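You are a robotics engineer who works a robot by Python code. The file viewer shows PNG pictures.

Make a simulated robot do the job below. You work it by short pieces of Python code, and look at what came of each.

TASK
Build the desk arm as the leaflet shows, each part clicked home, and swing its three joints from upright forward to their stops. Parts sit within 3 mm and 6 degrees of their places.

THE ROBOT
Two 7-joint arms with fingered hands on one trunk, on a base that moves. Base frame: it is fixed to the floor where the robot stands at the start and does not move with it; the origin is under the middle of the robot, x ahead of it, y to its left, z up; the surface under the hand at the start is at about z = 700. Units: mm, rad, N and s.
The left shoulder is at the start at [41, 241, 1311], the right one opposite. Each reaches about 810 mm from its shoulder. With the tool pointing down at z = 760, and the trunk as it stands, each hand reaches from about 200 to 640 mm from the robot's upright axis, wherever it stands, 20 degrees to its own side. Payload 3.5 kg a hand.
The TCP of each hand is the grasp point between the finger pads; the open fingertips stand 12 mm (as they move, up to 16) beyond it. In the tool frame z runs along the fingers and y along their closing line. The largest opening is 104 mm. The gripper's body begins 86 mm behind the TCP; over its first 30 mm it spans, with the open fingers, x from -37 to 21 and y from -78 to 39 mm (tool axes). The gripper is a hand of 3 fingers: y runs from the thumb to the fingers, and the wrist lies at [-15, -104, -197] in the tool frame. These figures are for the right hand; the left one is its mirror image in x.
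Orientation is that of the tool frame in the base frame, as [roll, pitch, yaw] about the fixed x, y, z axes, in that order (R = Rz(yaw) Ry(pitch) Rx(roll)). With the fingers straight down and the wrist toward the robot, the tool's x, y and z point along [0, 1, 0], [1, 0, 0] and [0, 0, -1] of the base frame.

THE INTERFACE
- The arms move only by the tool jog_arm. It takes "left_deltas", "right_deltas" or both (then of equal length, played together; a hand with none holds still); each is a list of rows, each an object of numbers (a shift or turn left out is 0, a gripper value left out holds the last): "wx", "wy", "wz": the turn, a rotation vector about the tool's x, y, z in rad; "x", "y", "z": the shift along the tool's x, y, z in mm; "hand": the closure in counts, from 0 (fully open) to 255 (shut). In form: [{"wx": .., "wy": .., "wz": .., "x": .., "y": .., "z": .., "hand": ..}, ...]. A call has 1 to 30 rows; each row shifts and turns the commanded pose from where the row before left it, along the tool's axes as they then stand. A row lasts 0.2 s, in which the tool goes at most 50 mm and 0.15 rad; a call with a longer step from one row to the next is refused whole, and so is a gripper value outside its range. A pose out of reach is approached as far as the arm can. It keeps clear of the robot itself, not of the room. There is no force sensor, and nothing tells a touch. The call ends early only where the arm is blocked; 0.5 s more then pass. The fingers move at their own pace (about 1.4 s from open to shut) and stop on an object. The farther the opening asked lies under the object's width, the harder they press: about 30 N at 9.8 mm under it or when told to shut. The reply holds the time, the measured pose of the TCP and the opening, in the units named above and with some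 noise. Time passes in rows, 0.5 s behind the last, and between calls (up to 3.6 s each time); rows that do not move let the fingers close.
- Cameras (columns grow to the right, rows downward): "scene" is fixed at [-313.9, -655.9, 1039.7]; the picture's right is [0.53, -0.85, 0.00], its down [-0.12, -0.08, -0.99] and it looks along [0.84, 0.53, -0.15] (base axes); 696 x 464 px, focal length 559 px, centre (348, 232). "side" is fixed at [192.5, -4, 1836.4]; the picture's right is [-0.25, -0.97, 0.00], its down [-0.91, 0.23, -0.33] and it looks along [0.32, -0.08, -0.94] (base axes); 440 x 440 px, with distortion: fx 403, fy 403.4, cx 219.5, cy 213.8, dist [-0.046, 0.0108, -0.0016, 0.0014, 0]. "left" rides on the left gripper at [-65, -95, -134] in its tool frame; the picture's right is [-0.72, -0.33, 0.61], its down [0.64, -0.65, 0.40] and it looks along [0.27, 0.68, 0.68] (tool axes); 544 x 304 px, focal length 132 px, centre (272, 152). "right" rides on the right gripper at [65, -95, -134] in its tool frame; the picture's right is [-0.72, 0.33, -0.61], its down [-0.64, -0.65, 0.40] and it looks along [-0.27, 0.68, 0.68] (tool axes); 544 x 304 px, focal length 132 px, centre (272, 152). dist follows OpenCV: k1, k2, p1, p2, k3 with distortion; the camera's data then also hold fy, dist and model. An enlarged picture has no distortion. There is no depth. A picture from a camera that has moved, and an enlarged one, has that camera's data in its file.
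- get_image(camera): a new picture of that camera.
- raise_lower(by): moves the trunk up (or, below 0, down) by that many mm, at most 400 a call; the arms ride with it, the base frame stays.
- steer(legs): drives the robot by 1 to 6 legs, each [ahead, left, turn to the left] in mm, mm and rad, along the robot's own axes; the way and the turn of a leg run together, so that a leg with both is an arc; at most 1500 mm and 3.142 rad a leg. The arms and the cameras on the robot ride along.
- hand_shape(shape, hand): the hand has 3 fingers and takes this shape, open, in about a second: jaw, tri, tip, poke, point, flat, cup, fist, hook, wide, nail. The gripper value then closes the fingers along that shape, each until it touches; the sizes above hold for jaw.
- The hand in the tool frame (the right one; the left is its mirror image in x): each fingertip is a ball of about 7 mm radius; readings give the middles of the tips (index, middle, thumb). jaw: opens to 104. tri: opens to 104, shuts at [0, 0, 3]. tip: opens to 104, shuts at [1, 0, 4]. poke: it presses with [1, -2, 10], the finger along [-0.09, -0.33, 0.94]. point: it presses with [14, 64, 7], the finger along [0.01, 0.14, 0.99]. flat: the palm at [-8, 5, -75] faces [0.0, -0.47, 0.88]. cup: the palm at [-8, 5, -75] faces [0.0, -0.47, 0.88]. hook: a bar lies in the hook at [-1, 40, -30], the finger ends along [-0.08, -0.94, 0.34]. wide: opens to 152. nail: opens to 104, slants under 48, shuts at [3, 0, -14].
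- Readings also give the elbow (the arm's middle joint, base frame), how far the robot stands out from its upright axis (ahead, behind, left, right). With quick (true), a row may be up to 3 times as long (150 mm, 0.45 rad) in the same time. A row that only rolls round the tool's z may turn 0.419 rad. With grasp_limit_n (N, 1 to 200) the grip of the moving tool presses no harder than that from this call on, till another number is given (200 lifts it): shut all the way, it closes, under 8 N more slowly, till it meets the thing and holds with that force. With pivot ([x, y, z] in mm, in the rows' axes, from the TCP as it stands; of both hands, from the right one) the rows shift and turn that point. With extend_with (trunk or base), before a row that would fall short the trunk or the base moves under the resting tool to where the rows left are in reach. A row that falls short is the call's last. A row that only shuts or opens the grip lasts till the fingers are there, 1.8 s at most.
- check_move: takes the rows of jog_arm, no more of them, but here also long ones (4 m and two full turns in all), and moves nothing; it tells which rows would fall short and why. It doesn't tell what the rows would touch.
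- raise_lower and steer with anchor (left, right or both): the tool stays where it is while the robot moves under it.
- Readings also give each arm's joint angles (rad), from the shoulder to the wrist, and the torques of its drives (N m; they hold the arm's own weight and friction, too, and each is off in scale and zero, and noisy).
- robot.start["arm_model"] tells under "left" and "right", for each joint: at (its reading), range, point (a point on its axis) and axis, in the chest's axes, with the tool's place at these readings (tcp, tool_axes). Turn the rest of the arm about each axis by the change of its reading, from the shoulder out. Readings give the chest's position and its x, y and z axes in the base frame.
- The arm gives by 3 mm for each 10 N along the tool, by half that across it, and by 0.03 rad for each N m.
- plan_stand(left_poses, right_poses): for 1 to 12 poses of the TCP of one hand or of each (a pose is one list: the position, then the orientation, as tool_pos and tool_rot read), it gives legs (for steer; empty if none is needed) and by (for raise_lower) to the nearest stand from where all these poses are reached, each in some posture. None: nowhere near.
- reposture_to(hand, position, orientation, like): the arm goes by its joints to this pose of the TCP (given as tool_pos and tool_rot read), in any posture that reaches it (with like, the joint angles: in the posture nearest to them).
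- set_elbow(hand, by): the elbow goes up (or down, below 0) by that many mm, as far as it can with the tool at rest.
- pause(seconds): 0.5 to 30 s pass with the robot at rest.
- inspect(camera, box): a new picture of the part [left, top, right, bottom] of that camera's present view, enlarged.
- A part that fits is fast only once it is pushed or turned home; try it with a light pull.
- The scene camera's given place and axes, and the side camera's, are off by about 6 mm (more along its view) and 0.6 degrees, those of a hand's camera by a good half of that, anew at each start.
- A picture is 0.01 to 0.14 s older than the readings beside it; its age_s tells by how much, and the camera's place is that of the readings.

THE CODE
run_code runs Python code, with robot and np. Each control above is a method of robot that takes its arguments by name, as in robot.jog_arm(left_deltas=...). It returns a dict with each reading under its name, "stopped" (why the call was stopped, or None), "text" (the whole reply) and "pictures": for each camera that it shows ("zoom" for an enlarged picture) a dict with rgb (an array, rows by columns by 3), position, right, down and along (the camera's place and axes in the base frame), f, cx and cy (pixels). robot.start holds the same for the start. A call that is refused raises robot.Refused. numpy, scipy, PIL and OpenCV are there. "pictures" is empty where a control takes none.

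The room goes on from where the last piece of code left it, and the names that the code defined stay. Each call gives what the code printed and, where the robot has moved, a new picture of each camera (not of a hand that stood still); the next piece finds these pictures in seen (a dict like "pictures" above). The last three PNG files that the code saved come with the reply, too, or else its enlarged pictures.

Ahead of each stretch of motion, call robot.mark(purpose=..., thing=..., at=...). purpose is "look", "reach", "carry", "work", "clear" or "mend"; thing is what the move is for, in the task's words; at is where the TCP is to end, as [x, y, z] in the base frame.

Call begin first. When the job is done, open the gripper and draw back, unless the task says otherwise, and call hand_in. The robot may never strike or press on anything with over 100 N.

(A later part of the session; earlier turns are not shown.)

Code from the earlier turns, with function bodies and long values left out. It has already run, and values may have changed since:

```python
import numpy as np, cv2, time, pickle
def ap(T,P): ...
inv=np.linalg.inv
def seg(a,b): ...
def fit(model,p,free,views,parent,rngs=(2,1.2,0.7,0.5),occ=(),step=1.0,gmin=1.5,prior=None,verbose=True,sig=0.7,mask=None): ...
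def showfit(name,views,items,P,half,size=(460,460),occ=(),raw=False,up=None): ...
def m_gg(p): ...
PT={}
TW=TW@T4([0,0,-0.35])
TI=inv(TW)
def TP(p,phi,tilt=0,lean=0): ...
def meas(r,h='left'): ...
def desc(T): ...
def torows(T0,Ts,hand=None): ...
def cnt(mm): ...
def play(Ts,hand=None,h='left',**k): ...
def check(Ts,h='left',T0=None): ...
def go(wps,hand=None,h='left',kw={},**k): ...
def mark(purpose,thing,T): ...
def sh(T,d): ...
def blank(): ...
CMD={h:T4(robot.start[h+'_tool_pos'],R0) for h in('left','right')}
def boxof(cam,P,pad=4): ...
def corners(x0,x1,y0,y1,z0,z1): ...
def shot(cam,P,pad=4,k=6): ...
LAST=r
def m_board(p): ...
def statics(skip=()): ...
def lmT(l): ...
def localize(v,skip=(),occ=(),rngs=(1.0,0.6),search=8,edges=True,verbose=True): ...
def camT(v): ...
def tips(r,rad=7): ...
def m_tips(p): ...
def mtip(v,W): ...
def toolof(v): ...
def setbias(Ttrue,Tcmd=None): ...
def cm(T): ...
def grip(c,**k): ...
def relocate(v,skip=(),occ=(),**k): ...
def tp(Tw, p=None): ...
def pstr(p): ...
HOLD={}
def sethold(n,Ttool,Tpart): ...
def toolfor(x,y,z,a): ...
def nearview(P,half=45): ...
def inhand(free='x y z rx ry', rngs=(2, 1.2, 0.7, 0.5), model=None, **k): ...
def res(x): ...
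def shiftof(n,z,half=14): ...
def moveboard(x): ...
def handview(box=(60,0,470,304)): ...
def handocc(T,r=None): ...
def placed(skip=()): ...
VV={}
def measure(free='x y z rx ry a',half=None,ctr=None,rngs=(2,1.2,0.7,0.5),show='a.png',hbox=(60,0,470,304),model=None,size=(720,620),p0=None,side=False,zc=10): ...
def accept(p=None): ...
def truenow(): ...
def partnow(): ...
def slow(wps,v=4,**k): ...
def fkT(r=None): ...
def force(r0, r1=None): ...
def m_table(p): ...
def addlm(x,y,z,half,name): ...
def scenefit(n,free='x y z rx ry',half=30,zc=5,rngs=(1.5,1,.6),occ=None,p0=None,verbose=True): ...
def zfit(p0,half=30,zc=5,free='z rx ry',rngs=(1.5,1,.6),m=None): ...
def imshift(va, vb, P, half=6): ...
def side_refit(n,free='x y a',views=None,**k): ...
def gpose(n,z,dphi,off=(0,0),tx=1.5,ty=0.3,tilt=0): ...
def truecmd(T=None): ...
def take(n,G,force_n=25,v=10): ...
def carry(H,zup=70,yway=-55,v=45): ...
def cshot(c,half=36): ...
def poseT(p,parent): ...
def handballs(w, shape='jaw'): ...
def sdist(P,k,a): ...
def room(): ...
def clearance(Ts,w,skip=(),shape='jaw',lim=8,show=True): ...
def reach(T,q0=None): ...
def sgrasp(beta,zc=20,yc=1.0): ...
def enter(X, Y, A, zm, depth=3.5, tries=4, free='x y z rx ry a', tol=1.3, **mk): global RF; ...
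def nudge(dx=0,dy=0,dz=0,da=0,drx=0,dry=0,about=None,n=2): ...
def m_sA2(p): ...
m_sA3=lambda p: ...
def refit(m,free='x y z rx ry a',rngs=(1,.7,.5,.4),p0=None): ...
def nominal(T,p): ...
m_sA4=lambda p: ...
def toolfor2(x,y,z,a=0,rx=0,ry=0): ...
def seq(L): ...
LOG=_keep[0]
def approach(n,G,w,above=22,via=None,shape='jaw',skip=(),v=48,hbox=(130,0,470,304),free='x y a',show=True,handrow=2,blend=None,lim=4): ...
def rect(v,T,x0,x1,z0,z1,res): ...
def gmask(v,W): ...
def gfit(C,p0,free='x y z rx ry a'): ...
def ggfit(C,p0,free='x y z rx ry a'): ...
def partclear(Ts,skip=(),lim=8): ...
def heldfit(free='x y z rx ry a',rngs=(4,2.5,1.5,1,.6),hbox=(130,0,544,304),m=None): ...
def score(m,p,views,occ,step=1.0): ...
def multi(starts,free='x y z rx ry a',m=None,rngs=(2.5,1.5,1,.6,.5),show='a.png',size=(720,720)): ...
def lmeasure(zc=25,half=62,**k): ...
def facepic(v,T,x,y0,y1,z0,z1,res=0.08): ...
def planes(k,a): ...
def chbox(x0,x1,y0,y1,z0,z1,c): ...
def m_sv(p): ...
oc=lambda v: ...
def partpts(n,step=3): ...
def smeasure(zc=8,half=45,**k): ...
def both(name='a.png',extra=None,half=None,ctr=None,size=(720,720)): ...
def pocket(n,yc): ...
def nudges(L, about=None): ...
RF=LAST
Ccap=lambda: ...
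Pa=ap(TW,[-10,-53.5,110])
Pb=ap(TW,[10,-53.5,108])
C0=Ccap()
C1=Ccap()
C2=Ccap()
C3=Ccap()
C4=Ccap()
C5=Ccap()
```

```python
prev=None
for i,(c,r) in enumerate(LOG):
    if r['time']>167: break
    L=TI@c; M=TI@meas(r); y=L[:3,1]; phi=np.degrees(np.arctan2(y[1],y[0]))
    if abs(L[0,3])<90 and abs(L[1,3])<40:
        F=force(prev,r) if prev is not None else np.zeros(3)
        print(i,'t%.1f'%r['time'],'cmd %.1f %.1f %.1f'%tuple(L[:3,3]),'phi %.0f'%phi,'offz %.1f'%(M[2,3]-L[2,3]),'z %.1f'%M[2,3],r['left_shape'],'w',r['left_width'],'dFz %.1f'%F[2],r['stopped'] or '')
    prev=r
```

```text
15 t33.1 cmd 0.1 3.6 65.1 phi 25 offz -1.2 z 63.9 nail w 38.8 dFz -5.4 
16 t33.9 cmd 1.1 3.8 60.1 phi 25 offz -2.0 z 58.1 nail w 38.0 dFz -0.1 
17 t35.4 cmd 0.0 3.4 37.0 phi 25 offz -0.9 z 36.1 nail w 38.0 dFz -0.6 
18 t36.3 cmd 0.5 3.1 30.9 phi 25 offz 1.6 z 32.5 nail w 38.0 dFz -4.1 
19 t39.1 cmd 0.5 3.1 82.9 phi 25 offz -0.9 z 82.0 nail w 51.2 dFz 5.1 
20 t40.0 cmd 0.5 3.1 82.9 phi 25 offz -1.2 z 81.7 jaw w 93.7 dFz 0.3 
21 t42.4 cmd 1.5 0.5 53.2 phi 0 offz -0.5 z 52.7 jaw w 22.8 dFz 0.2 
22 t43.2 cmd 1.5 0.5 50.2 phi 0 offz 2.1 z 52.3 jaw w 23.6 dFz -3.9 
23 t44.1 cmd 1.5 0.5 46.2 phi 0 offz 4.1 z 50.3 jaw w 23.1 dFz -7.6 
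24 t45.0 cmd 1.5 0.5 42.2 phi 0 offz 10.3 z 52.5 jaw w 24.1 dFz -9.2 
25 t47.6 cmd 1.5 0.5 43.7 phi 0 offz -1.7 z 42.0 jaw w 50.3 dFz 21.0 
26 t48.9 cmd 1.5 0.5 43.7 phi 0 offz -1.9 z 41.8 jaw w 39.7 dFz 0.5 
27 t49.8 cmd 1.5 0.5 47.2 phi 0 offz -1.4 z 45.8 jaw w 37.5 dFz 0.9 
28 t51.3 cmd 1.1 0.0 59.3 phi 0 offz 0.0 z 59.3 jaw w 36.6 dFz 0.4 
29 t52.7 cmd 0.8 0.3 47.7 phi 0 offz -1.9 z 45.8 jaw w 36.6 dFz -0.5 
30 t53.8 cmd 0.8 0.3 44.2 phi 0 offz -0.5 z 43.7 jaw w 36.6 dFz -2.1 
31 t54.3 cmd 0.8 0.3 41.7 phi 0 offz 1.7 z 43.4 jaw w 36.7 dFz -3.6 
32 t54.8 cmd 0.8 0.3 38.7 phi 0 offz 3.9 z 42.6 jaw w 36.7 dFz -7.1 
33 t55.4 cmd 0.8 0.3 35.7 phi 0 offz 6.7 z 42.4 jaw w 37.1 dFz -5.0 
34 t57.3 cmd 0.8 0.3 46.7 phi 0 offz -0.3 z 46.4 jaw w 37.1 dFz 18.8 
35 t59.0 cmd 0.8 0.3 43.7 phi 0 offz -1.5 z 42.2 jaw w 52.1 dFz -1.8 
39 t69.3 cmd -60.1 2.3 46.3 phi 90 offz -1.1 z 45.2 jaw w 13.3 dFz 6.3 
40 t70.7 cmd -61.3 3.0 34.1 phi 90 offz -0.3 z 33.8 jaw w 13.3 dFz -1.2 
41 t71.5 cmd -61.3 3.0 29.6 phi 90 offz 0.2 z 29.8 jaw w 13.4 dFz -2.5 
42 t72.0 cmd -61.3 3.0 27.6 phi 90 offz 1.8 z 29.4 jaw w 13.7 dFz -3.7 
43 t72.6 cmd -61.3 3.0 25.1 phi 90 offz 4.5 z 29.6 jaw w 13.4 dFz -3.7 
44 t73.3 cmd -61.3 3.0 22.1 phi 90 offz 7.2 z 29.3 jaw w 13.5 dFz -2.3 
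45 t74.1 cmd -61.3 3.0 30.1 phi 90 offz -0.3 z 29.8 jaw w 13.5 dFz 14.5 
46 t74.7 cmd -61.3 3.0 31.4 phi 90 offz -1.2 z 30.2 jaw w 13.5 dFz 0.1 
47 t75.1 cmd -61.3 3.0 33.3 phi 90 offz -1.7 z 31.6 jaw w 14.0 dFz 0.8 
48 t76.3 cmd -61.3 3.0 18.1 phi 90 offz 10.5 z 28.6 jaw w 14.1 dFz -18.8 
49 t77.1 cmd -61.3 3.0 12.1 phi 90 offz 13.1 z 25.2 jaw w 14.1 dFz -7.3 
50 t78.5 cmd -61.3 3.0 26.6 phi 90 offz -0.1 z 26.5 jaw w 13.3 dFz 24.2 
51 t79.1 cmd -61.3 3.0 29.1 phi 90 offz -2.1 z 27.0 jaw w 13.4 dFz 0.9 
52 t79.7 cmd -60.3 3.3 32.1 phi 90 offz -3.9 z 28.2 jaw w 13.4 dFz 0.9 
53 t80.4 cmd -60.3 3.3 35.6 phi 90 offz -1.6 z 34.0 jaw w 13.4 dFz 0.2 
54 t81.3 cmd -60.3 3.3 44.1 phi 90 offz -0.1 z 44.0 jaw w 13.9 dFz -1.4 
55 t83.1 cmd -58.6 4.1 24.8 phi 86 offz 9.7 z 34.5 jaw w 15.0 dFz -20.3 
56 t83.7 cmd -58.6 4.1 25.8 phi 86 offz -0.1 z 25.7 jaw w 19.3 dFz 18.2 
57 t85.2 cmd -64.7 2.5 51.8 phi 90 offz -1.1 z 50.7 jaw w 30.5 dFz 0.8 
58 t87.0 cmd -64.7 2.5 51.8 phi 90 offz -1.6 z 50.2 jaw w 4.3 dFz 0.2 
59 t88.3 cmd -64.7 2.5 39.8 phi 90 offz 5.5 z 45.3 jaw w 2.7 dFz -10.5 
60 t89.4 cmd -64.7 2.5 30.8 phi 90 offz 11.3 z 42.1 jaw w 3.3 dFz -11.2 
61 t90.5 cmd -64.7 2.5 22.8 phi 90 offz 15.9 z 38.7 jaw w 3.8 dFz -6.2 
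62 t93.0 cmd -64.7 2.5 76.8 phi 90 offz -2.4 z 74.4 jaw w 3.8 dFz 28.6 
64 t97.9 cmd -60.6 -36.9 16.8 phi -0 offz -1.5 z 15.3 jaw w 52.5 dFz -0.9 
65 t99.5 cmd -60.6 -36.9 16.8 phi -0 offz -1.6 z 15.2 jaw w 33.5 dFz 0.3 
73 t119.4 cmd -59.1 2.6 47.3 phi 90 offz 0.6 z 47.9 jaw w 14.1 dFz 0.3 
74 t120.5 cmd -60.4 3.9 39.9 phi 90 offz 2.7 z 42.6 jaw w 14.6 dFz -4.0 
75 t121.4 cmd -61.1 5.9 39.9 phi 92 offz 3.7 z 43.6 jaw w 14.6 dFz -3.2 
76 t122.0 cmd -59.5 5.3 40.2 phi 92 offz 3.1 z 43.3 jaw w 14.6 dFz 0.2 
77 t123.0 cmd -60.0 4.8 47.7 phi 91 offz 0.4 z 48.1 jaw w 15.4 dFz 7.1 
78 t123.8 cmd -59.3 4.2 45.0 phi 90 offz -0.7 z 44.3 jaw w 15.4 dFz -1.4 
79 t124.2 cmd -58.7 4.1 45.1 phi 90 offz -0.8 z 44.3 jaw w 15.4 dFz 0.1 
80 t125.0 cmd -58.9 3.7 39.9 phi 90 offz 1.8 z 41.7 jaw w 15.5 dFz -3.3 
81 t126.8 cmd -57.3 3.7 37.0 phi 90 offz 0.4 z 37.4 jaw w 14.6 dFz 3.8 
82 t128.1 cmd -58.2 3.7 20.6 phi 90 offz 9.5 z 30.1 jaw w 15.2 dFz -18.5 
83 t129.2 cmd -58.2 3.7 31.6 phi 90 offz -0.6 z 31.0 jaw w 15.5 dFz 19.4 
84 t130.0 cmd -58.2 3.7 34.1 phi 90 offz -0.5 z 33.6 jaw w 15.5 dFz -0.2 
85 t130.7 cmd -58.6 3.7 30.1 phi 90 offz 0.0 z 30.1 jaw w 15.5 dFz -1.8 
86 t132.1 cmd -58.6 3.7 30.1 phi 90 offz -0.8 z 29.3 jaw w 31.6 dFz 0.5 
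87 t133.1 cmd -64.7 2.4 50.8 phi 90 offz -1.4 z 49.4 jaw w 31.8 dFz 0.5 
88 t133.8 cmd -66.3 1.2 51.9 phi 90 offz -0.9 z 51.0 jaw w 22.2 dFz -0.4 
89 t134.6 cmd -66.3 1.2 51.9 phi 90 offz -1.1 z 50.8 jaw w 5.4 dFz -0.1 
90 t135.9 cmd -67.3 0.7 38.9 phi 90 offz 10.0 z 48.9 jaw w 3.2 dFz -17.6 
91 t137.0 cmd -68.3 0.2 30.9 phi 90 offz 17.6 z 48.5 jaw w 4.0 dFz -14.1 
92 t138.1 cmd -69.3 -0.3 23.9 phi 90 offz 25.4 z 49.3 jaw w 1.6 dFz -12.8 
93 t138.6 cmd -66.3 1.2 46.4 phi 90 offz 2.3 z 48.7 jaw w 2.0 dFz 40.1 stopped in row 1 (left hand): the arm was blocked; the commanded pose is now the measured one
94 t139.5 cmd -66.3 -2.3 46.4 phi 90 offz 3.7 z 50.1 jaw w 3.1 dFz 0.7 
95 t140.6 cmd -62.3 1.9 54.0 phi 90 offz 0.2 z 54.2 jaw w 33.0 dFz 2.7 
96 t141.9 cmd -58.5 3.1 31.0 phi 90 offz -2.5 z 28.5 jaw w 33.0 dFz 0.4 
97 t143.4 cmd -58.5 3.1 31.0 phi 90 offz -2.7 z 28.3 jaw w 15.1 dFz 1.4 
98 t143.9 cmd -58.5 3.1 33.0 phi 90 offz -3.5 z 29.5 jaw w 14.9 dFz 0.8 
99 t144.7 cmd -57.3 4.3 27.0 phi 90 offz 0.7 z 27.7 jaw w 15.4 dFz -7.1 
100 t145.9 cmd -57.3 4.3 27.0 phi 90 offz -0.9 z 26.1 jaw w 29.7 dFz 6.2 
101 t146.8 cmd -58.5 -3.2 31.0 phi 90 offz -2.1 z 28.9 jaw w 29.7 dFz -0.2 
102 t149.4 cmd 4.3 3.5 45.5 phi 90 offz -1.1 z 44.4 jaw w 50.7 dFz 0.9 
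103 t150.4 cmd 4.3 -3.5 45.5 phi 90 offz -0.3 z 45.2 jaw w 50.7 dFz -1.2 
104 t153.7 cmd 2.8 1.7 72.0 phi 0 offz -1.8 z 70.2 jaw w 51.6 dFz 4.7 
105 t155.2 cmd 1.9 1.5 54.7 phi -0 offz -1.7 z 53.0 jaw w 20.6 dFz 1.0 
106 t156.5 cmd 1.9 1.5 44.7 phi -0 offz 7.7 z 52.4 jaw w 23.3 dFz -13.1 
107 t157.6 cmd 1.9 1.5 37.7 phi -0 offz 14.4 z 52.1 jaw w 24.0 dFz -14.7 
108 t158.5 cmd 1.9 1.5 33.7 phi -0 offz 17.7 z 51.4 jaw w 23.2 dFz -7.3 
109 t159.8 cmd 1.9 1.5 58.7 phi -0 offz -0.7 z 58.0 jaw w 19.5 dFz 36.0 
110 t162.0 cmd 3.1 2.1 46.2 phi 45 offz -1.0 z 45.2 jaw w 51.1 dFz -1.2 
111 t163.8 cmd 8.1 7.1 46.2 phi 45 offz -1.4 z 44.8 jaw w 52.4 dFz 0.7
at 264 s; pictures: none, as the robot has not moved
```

```python
PT['sB'][1].update(x=-0.1,y=-34.7,z=71.1,a=0.1,rx=0,ry=0,placed=True)
for phi in (20,30,45,60,75,90):
    G=gpose('gg',21.2,phi-PT['gg'][1]['a'],tx=2.2,ty=-0.3); print(phi,desc(G),reach(cm(G)),end=' '); clearance([sh(G,[0,0,z]) for z in range(0,100,6)],30,skip=['gg','sA'],lim=30)
```

```text
20 [-51.81  -1.64  61.44] phi 20.00 lean 0.00 tilt 0.00 (0.8, array([ 0.94,  0.39, -1.4 ,  1.67,  0.78, -0.85,  0.14])) clear {'base': (6.2, [-7, 31, -12], 0), 'bear': (9.2, [-6, 25, 10], 0), 'sB': (8.8, [-10, 33, -50], 0), 'gw': (2.7, [-6, 25, 10], 0), 'L1': (-5.3, [-9, 35, -37], 13)}
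30 [-51.44  -1.52  61.44] phi 30.00 lean 0.00 tilt 0.00 (0.79, array([ 0.89,  0.38, -1.37,  1.72,  0.58, -0.93,  0.38])) clear {'base': (6.9, [-7, 31, -12], 0), 'bear': (9.7, [-6, 25, 10], 0), 'sB': (14.5, [-10, 33, -50], 0), 'gw': (3.7, [-6, 25, 10], 0), 'L1': (-5.5, [-9, 35, -37], 0)}
45 [-50.94  -1.24  61.44] phi 45.00 lean 0.00 tilt 0.00 (0.75, array([ 0.81,  0.34, -1.33,  1.76,  0.34, -1.08,  0.69])) clear {'base': (11.2, [-7, 31, -12], 0), 'bear': (12.0, [-6, 25, 10], 0), 'sB': (23.5, [-10, 33, -50], 0), 'gw': (6.9, [-6, 22, 4], 0), 'L1': (-1.8, [-10, 33, -50], 0)}
60 [-50.53  -0.83  61.44] phi 60.00 lean 0.00 tilt 0.00 (0.68, array([ 0.74,  0.28, -1.3 ,  1.77,  0.15, -1.25,  0.93])) clear {'base': (17.6, [-6, 25, 10], 0), 'bear': (16.3, [-6, 25, 10], 0), 'gw': (11.1, [-6, 22, 4], 0), 'L1': (3.9, [-13, 25, -88], 4)}
75 [-50.23  -0.33  61.44] phi 75.00 lean 0.00 tilt 0.00 (0.58, array([ 0.65,  0.18, -1.23,  1.74, -0.02, -1.43,  1.09])) clear {'base': (20.7, [-6, 25, 10], 0), 'bear': (20.7, [-6, 22, 4], 0), 'gw': (16.5, [-6, 22, 4], 0), 'L1': (10.0, [-13, 25, -88], 4)}
90 [-50.08   0.23  61.44] phi 90.00 lean 0.00 tilt 0.00 (0.43, array([ 0.59,  0.08, -1.18,  1.67, -0.17, -1.58,  1.24])) clear {'base': (24.7, [-6, 22, 4], 0), 'bear': (25.7, [-6, 22, 4], 0), 'sB': (23.9, [0, -30, -63], 0), 'gw': (22.4, [-6, 22, 4], 0), 'L1': (13.6, [-2, -12, -112], 0)}
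at 264 s; pictures: none, as the robot has not moved
```

```python
mark('clear','black servo',sh(truecmd(),[0,0,20]))
play([cm(toolfor(0,-34.7,71.5,0)),cm(toolfor(0,-34.7,72.5,0))],hand={0:cnt(32)},grasp_limit_n=30)
c=truecmd(); dphi=72-PT['gg'][1]['a']; G=gpose('gg',21.2,dphi,tx=2.2,ty=-0.3); mark('mend','base servo',G)
via=[sh(c,[0,-2,28]),TP([-52,-42,135],35,4),sh(G,[-6,-6,45])]
vv=approach('gg',G,31,above=17,via=via,skip=['sB'],handrow=2,blend=[14,30,20],free='x y a',show=True,hbox=(130,0,544,304),v=36)
```

```text
t 265.3 [  1.92 -34.66 107.7 ] phi -3.29 lean -0.26 tilt 7.73 | off [-1.55  0.22 -1.55] [-0.19 -0.1   0.28] | w 18.9 
clear {'L1': (-5.7, [15, 35, -37], 3)}
Traceback (most recent call last):
  File "code157", line 5, in <module>
    vv=approach('gg',G,31,above=17,via=via,skip=['sB'],handrow=2,blend=[14,30,20],free='x y a',show=True,hbox=(130,0,544,304),v=36)
  File "code92", line 6, in approach
    assert all(x[0]>1 for x in cl.values()) and check(Ts)
           ^^^^^^^^^^^^^^^^^^^^^^^^^^^^^^^^^^^^^^^^^^^^^^
AssertionError
at 265 s; pictures: scene, left, side
```

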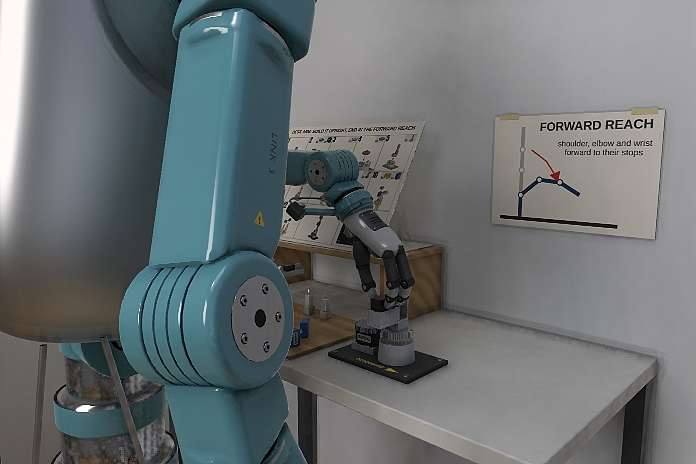

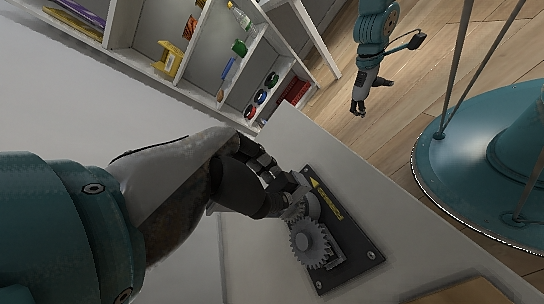

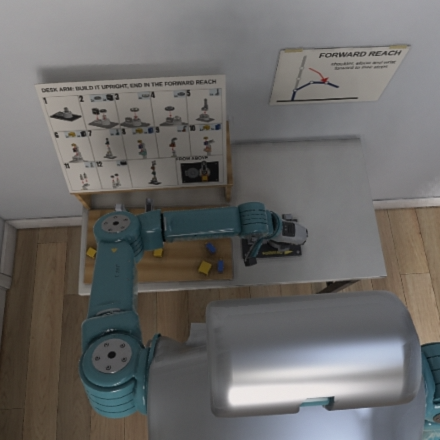

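```python
via=[sh(c,[0,-10,27]),TP([-58,-58,135],25,4),sh(G,[-10,-10,48])]
vv=approach('gg',G,31,above=17,via=via,skip=['sB'],handrow=2,blend=[14,30,20],free='x y a',show=True,hbox=(130,0,544,304),v=36,lim=8)
```

```text
clear {}
t 269.3 [-48.67   0.34  76.3 ] phi 71.74 lean -0.21 tilt 0.29 | off [-1.02 -0.59 -0.86] [-0.11  0.15  0.03] | w 30.0 
loc: 10 pts 0.67, 1713 edges 0.32; sd [0.06 0.06 0.05] ex [ 1.69 -1.75  1.24] [0.11 0.07 0.17]
true - reading [-1.55 -1.85  1.72] [-0.14  0.01  0.06]
true [-50.23  -1.51  78.02] phi 71.80 lean -0.07 tilt 0.25 bias [-2.58 -2.44  0.86] [-0.25  0.16  0.09]
gg {'x': -52.23, 'y': 0.66, 'a': 6.31} [('left', 367, 0.08)]
at 269 s; pictures: scene, left, side, a.png
```

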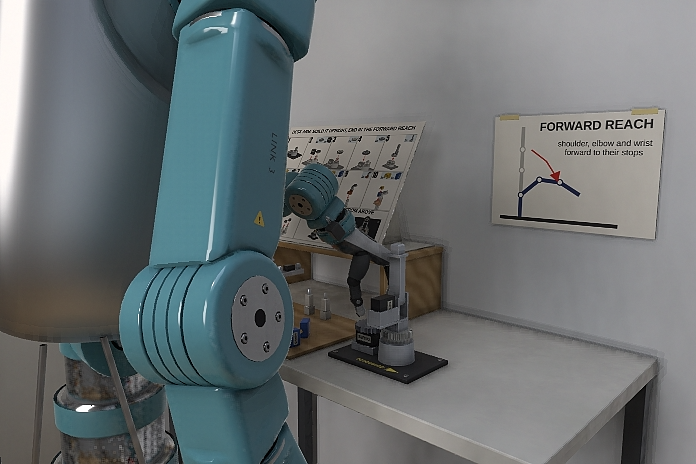

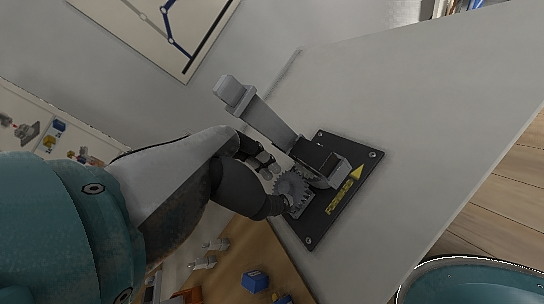

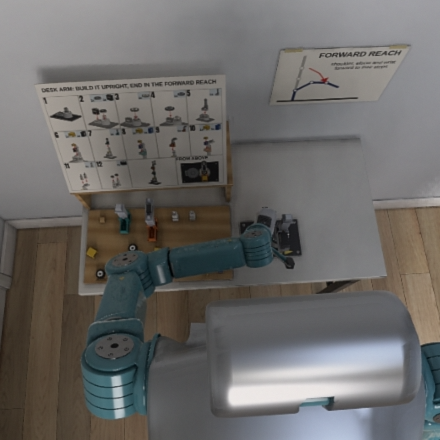

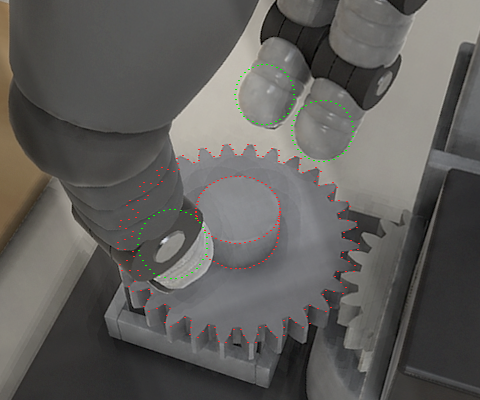

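```python
Ccap=lambda: cshot([-55,0,36],42); Ps=ap(TW,[-62,-10,24]); Pa=ap(TW,[-52,-29,46])
C0=Ccap()
G=gpose('gg',21.3,dphi,tx=2.2,ty=-0.3); r=take('gg',G,force_n=14); RF=LAST; C1=Ccap(); print('grip',imshift(C0,C1,Ps,6),imshift(C0,C1,Pa,4))
for k in range(2):
    play([sh(CMD['left'],[0,0,1.1])]); C=Ccap(); a=imshift(C1,C,Ps,6); print('F',force(RF),'servo',a,'gear',imshift(C1,C,Pa,4))
    if a is None or a[0][1]>0.5: break
showfit('a.png',[C0,C],[],ap(TW,[-55,0,36]),42,(700,600))
```

```text
t 270.6 [-49.9    1.43  59.6 ] phi 71.80 lean 0.09 tilt -0.11 | off [-2.24 -0.69 -1.08] [-0.37  0.08  0.26] | w 30.0 
t 272.1 [-48.88   0.91  60.7 ] phi 71.85 lean 0.26 tilt -0.17 | off [-1.22 -1.21  0.02] [-0.56  0.08  0.32] | w 11.3 
[[-7.5, 12.8, 3.6], [11.2, 14.1, 4.2], [0.2, -12.5, 2.4]]
in tool [ 2.2  0.3 21.3]
grip (array([0.21, 0.65]), 0.98) (array([0.68, 0.86]), 0.8)
t 272.9 [-48.84   1.22  61.  ] phi 71.63 lean 0.32 tilt -0.23 | off [-1.18 -0.9  -0.78] [-0.63  0.05  0.09] | w 11.2 
F [-2.21 -0.44  0.99] servo (array([-0.08,  0.  ]), 0.98) gear (array([-0.02,  0.28]), 0.96)
t 273.4 [-50.72   0.97  62.2 ] phi 71.85 lean 0.32 tilt -0.17 | off [-3.07 -1.15 -0.68] [-0.61  0.1   0.32] | w 11.2 
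F [-1.54 -1.94  2.46] servo (array([-0.28,  0.28]), 0.97) gear (array([-0.56,  0.58]), 0.91)
at 273 s; pictures: scene, left, side, a.png
```

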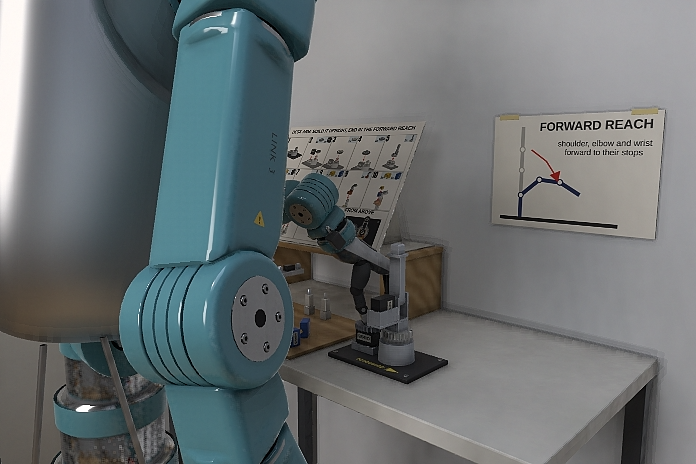

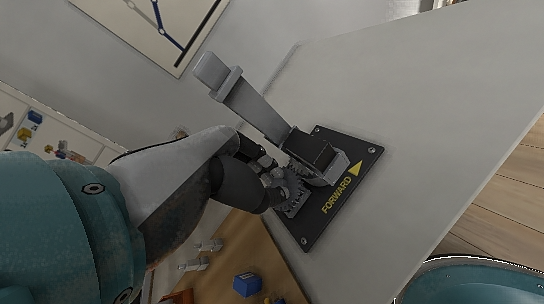

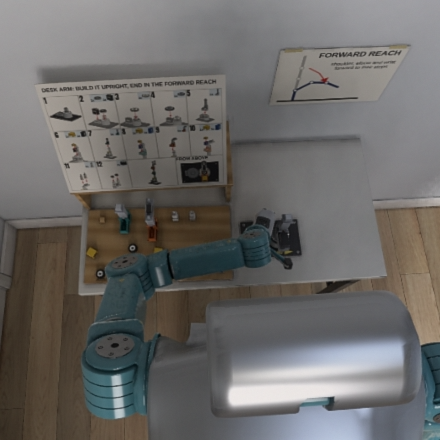

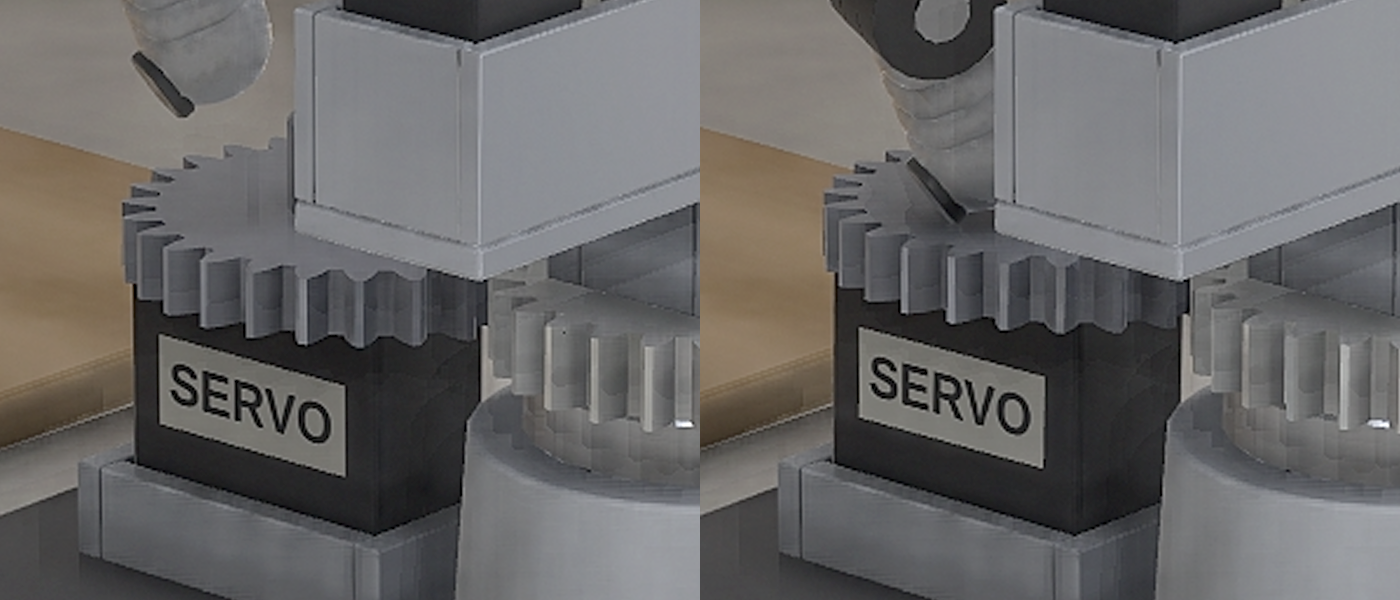

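```python
go([sh(CMD['left'],[0,0,13.5])],v=4,v0=2.5,v1=1.5,acc=2); print('F',force(RF))
C=Ccap(); print(PT['sA'][1])
showfit('a.png',[C0,C],[],ap(TW,[-55,0,36]),42,(700,600))
```

```text
t 274.6 [-49.68   1.88  73.7 ] phi 71.85 lean 0.26 tilt -0.17 | off [-2.02 -0.24 -2.68] [-0.56  0.08  0.32] | w 11.9 
F [ 0.58 -1.36  0.86]
{'x': -62.3, 'y': -0.3, 'z': 0.1, 'a': 0, 'w': 39.3, 'd': 19.3, 'h': 38, 'rs': 2.805138664609215, 'hs': 7.470494216084623, 'sx': 10, 'rb': 5.878810169369784, 'hb': 1.888540109039792, 'lx': 15.06623198201394, 'l0': 17.805096600599843, 'l1': 29.367285684110065, 'kw': 10.728881993859137, 'kd': 4.237919868053176, 'kx': -11.589228712275933, 'ky': 4.406763803808589, 'rx': 0, 'ry': 0, 'placed': True}
at 275 s; pictures: scene, left, side, a.png
```

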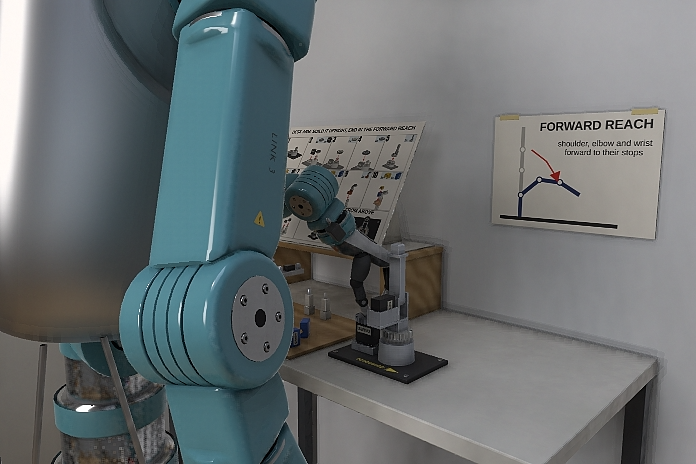

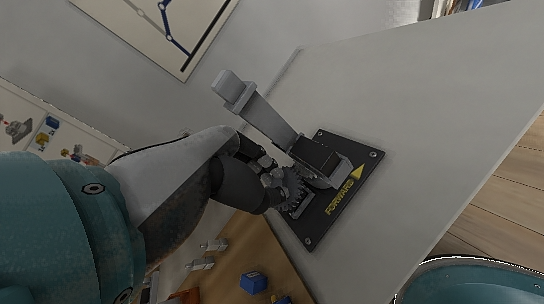

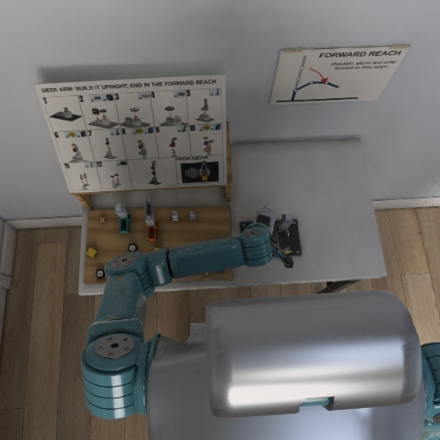

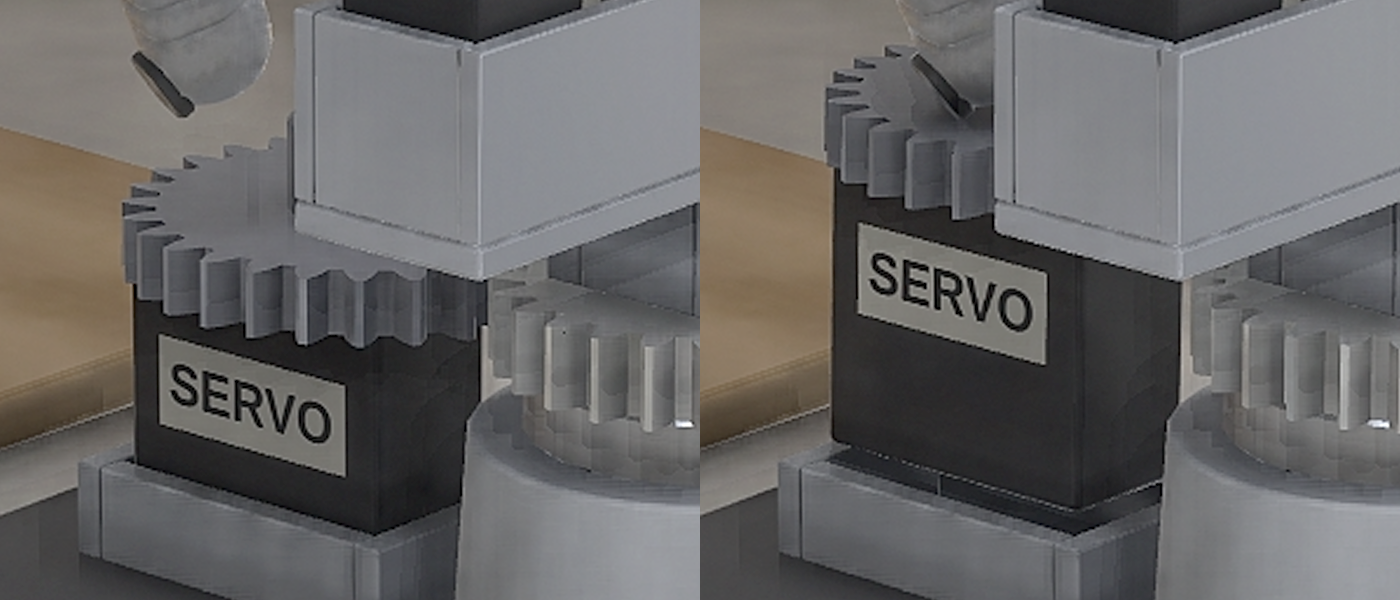

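```python
def shiftp(L,d):
    o=[]; d=np.array(d,float)
    for k,a,e in L:
        if k=='cvx': o.append((k,(a[0],a[1]+a[0]@d),e)); continue
        a=a.copy()
        if k=='box': a[:6]+=np.repeat(d,2)
        elif k=='cyl': a[:2]+=d[:2]; a[4:6]+=d[2]
        elif k=='ring': a[:2]+=d[:2]; a[3]+=d[2]
        elif k=='seg': a+=np.r_[d,d]
        elif k=='ball': a[:3]+=d
        o.append((k,a,e))
    return o
def m_sa(p):
    L=chbox(-20,20,-10,10,0.,38.,0.88)
    for sy in(-1,1):
        y=sy*10.05; c=[(-15.07,y,17.8),(15.07,y,17.8),(15.07,y,29.37),(-15.07,y,29.37)]; L+=[seg(c[i],c[(i+1)%4]) for i in range(4)]
    return L
GGP=dict(PT['gg'][1])
def m_sg(p): return m_sa(p)+shiftp(m_gg(dict(GGP,ph=p['ph'])),[p['gx'],p['gy'],p['gz']])
PTsave={k:PT.pop(k) for k in('sA','gg')}
PT['sg']=[m_sg,dict(x=-62.3,y=0,z=0.3,a=0,ph=0.,gx=10.,gy=0.,gz=40.)]
# the seated pair, from the picture before gripping
q0=fit(m_sg,PT['sg'][1],'x y z rx ry a ph gz',[C0,vv],TW,occ=lambda v:placed(['sg'])+([handocc(vv.true)] if v is vv else []),rngs=(1.2,.8,.5,.4),step=.7)
PT['sg'][1].update(ph=q0['ph'],gz=q0['gz'])
HOLD.update(n='sg',T=inv(truecmd())@poseT(dict(x=-62.4,y=0,z=13.3,a=0),TW))
p=smeasure(zc=25,half=50,side=True,show=None); both(extra=[],size=(520,620))
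```

```text
{'x': -62.25, 'y': 0.29, 'z': -0.11, 'rx': -0.23, 'ry': 0.0, 'a': 0.01, 'ph': 0.15, 'gz': 40.54} [('scene', 429, 0.07), ('left', 366, 0.11)]
loc: 9 pts 0.26, 1657 edges 0.31; sd [0.05 0.04 0.04] ex [2.08 0.03 2.29] [0.   0.01 0.15]
true - reading [-1.15 -2.1   1.64] [ 0.02 -0.07 -0.03]
{'x': -61.84, 'y': -0.64, 'z': 10.89, 'rx': -1.06, 'ry': -0.11, 'a': 0.58} [('left', 241, 0.19), ('scene', 278, 0.09), ('side', 43, 0.56)]
x -61.84 y -0.64 z 10.89 rx -1.06 ry -0.11 a 0.58 | expected x -62.83 y -0.26 z 11.36 rx -0.28 ry -0.15 a 0.20 | score 0.38
at 275 s; pictures: a.png
```

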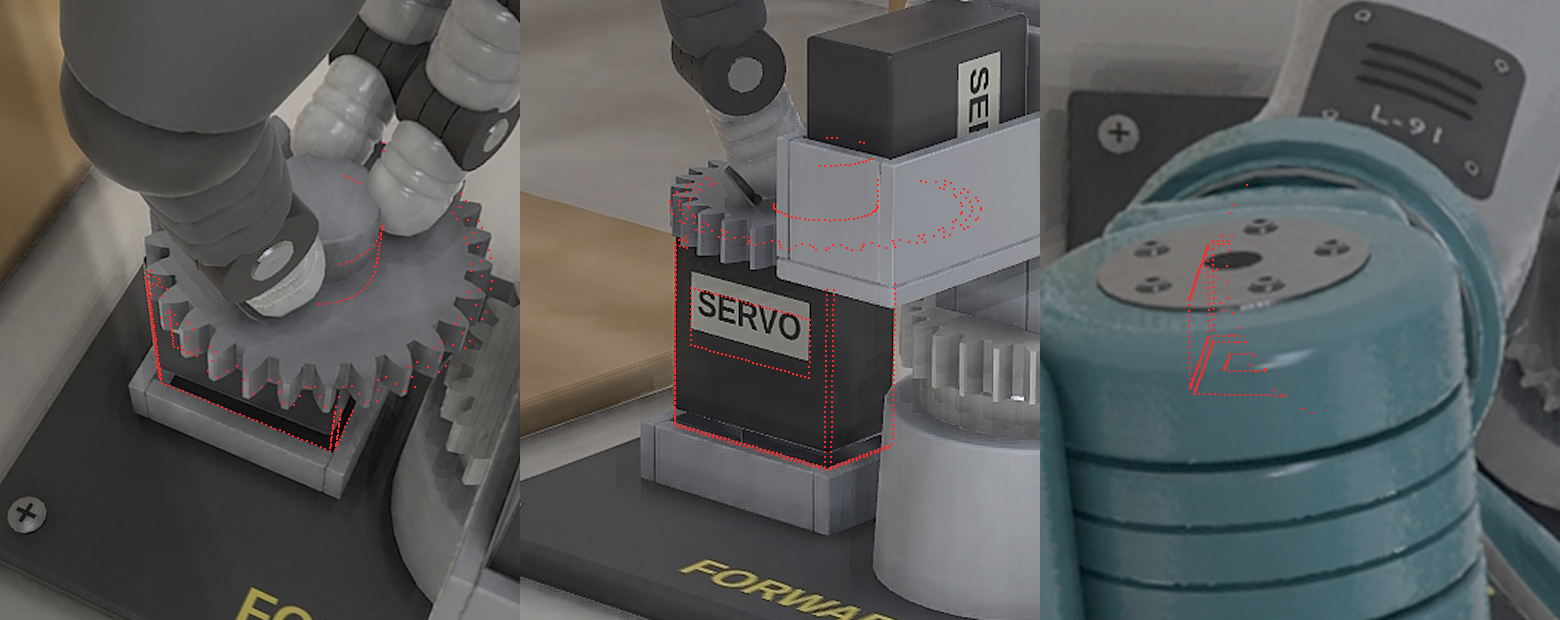

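```python
VV['vs']=VV['vs'][:2]
p=multi([dict(z=3.3,rx=1),dict(z=3,x=-.7,rx=1),dict(z=3.6,y=.7,x=-.5,rx=1),dict(z=3.3,a=-2,rx=1)],rngs=(1.5,1,.6,.4))
```

```text
0.58 x -62.31 y -0.02 z 13.90 rx -1.04 ry -0.16 a 1.02
0.58 x -62.30 y -0.05 z 13.92 rx -0.97 ry -0.12 a 0.85
0.73 x -63.30 y 0.91 z 13.38 rx -1.38 ry 0.18 a 0.85
0.57 x -61.46 y -1.04 z 14.31 rx -1.10 ry -0.13 a 0.38
at 275 s; pictures: a.png
```

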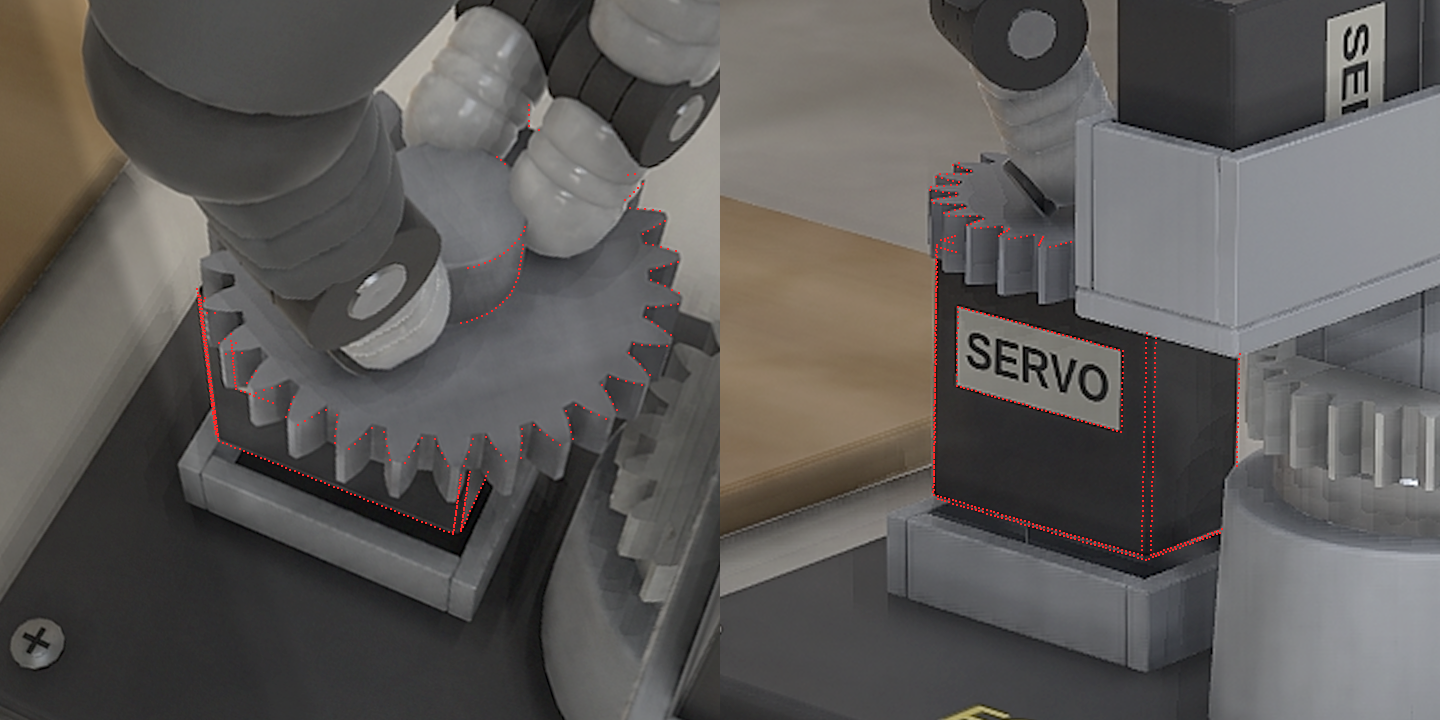

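```python
accept(); X,Y=-62.45,0.0
slow([toolfor(X,Y,27,0)],v=6); slow([toolfor(X,Y,14.0,0)],v=5)
p=smeasure(zc=25,half=50,rngs=(1.5,1,.6,.4))
```

```text
moved in hand [-0.47  1.16  2.02] [-1.09  0.34  0.65]
true [-50.83  -0.22  75.34] phi 71.82 lean 0.22 tilt -0.23 bias [-3.17 -2.34 -1.04] [-0.54  0.01  0.29]
t 275.8 [-49.18   0.35  88.8 ] phi 70.88 lean -1.18 tilt 0.23 | off [-2.15  0.81 -1.19] [-0.43  0.19  0.2 ] | w 11.5 
t 276.9 [-48.76   0.83  77.9 ] phi 70.88 lean -1.18 tilt 0.23 | off [-1.73  1.29  0.91] [-0.43  0.19  0.2 ] | w 11.5 
loc: 14 pts 0.28, 1636 edges 0.30; sd [0.05 0.04 0.04] ex [ 0.76 -1.57  1.07] [0.   0.02 0.12]
true - reading [-0.28 -3.68  0.51] [-0.04 -0.06 -0.08]
{'x': -60.99, 'y': 0.17, 'z': 16.56, 'rx': 0.25, 'ry': -0.26, 'a': -0.48} [('left', 285, 0.13), ('scene', 354, 0.07)]
x -60.99 y 0.17 z 16.56 rx 0.25 ry -0.26 a -0.48 | expected x -61.41 y 0.06 z 16.49 rx 0.06 ry 0.11 a -0.17 | score 0.72
at 277 s; pictures: scene, left, side, a.png
```

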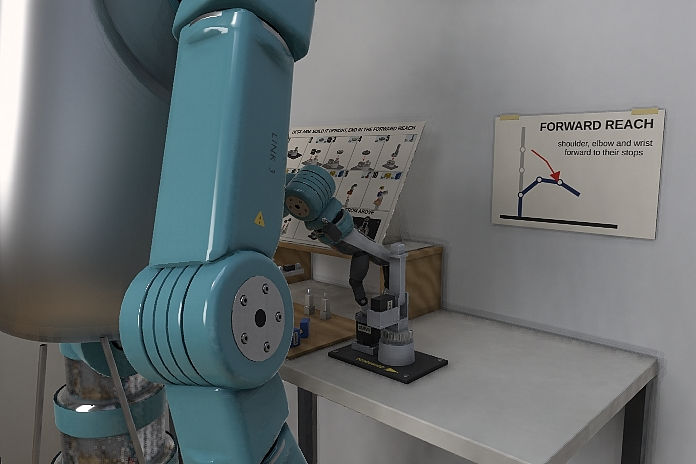

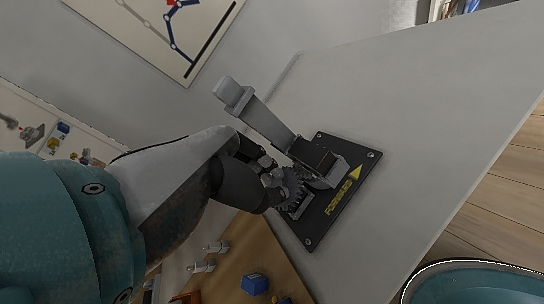

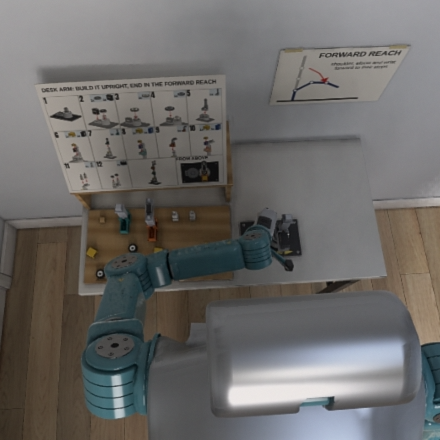

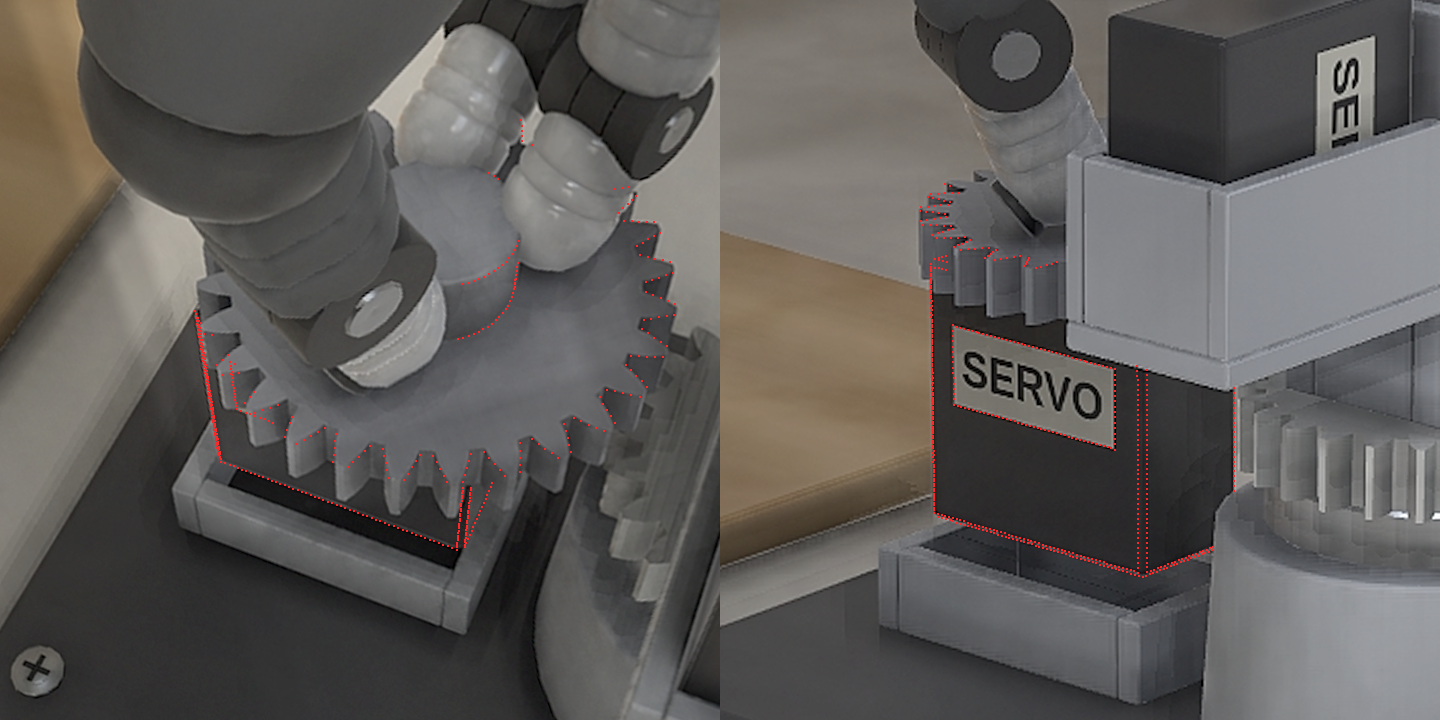

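```python
accept(); RF=LAST
slow([toolfor(X,Y,13.0,0)],v=2.5); print('F',force(RF))
p=smeasure(zc=25,half=50,rngs=(1.5,1,.6,.4))
```

```text
moved in hand [0.41 0.11 0.07] [ 0.19 -0.37 -0.31]
true [-49.05  -2.85  78.41] phi 70.80 lean -1.16 tilt 0.16 bias [-2.02 -2.38  1.42] [-0.48  0.12  0.12]
t 277.6 [-50.8   -0.27  73.3 ] phi 71.34 lean -1.24 tilt 0.23 | off [-2.6  -0.01 -0.09] [-0.13 -0.09  0.17] | w 11.5 
F [-1.81 -0.7   1.  ]
loc: 13 pts 0.26, 1636 edges 0.30; sd [0.05 0.04 0.04] ex [ 1.2  -3.9   0.45] [ 0.03 -0.06  0.09]
true - reading [ 0.2  -2.27  0.86] [-0.11 -0.07  0.  ]
{'x': -62.48, 'y': 0.35, 'z': 12.28, 'rx': 0.2, 'ry': -0.32, 'a': 0.03} [('left', 286, 0.13), ('scene', 365, 0.07)]
x -62.48 y 0.35 z 12.28 rx 0.20 ry -0.32 a 0.03 | expected x -62.54 y 0.35 z 12.31 rx 0.23 ry -0.28 a 0.06 | score 0.73
at 278 s; pictures: scene, left, side, a.png
```

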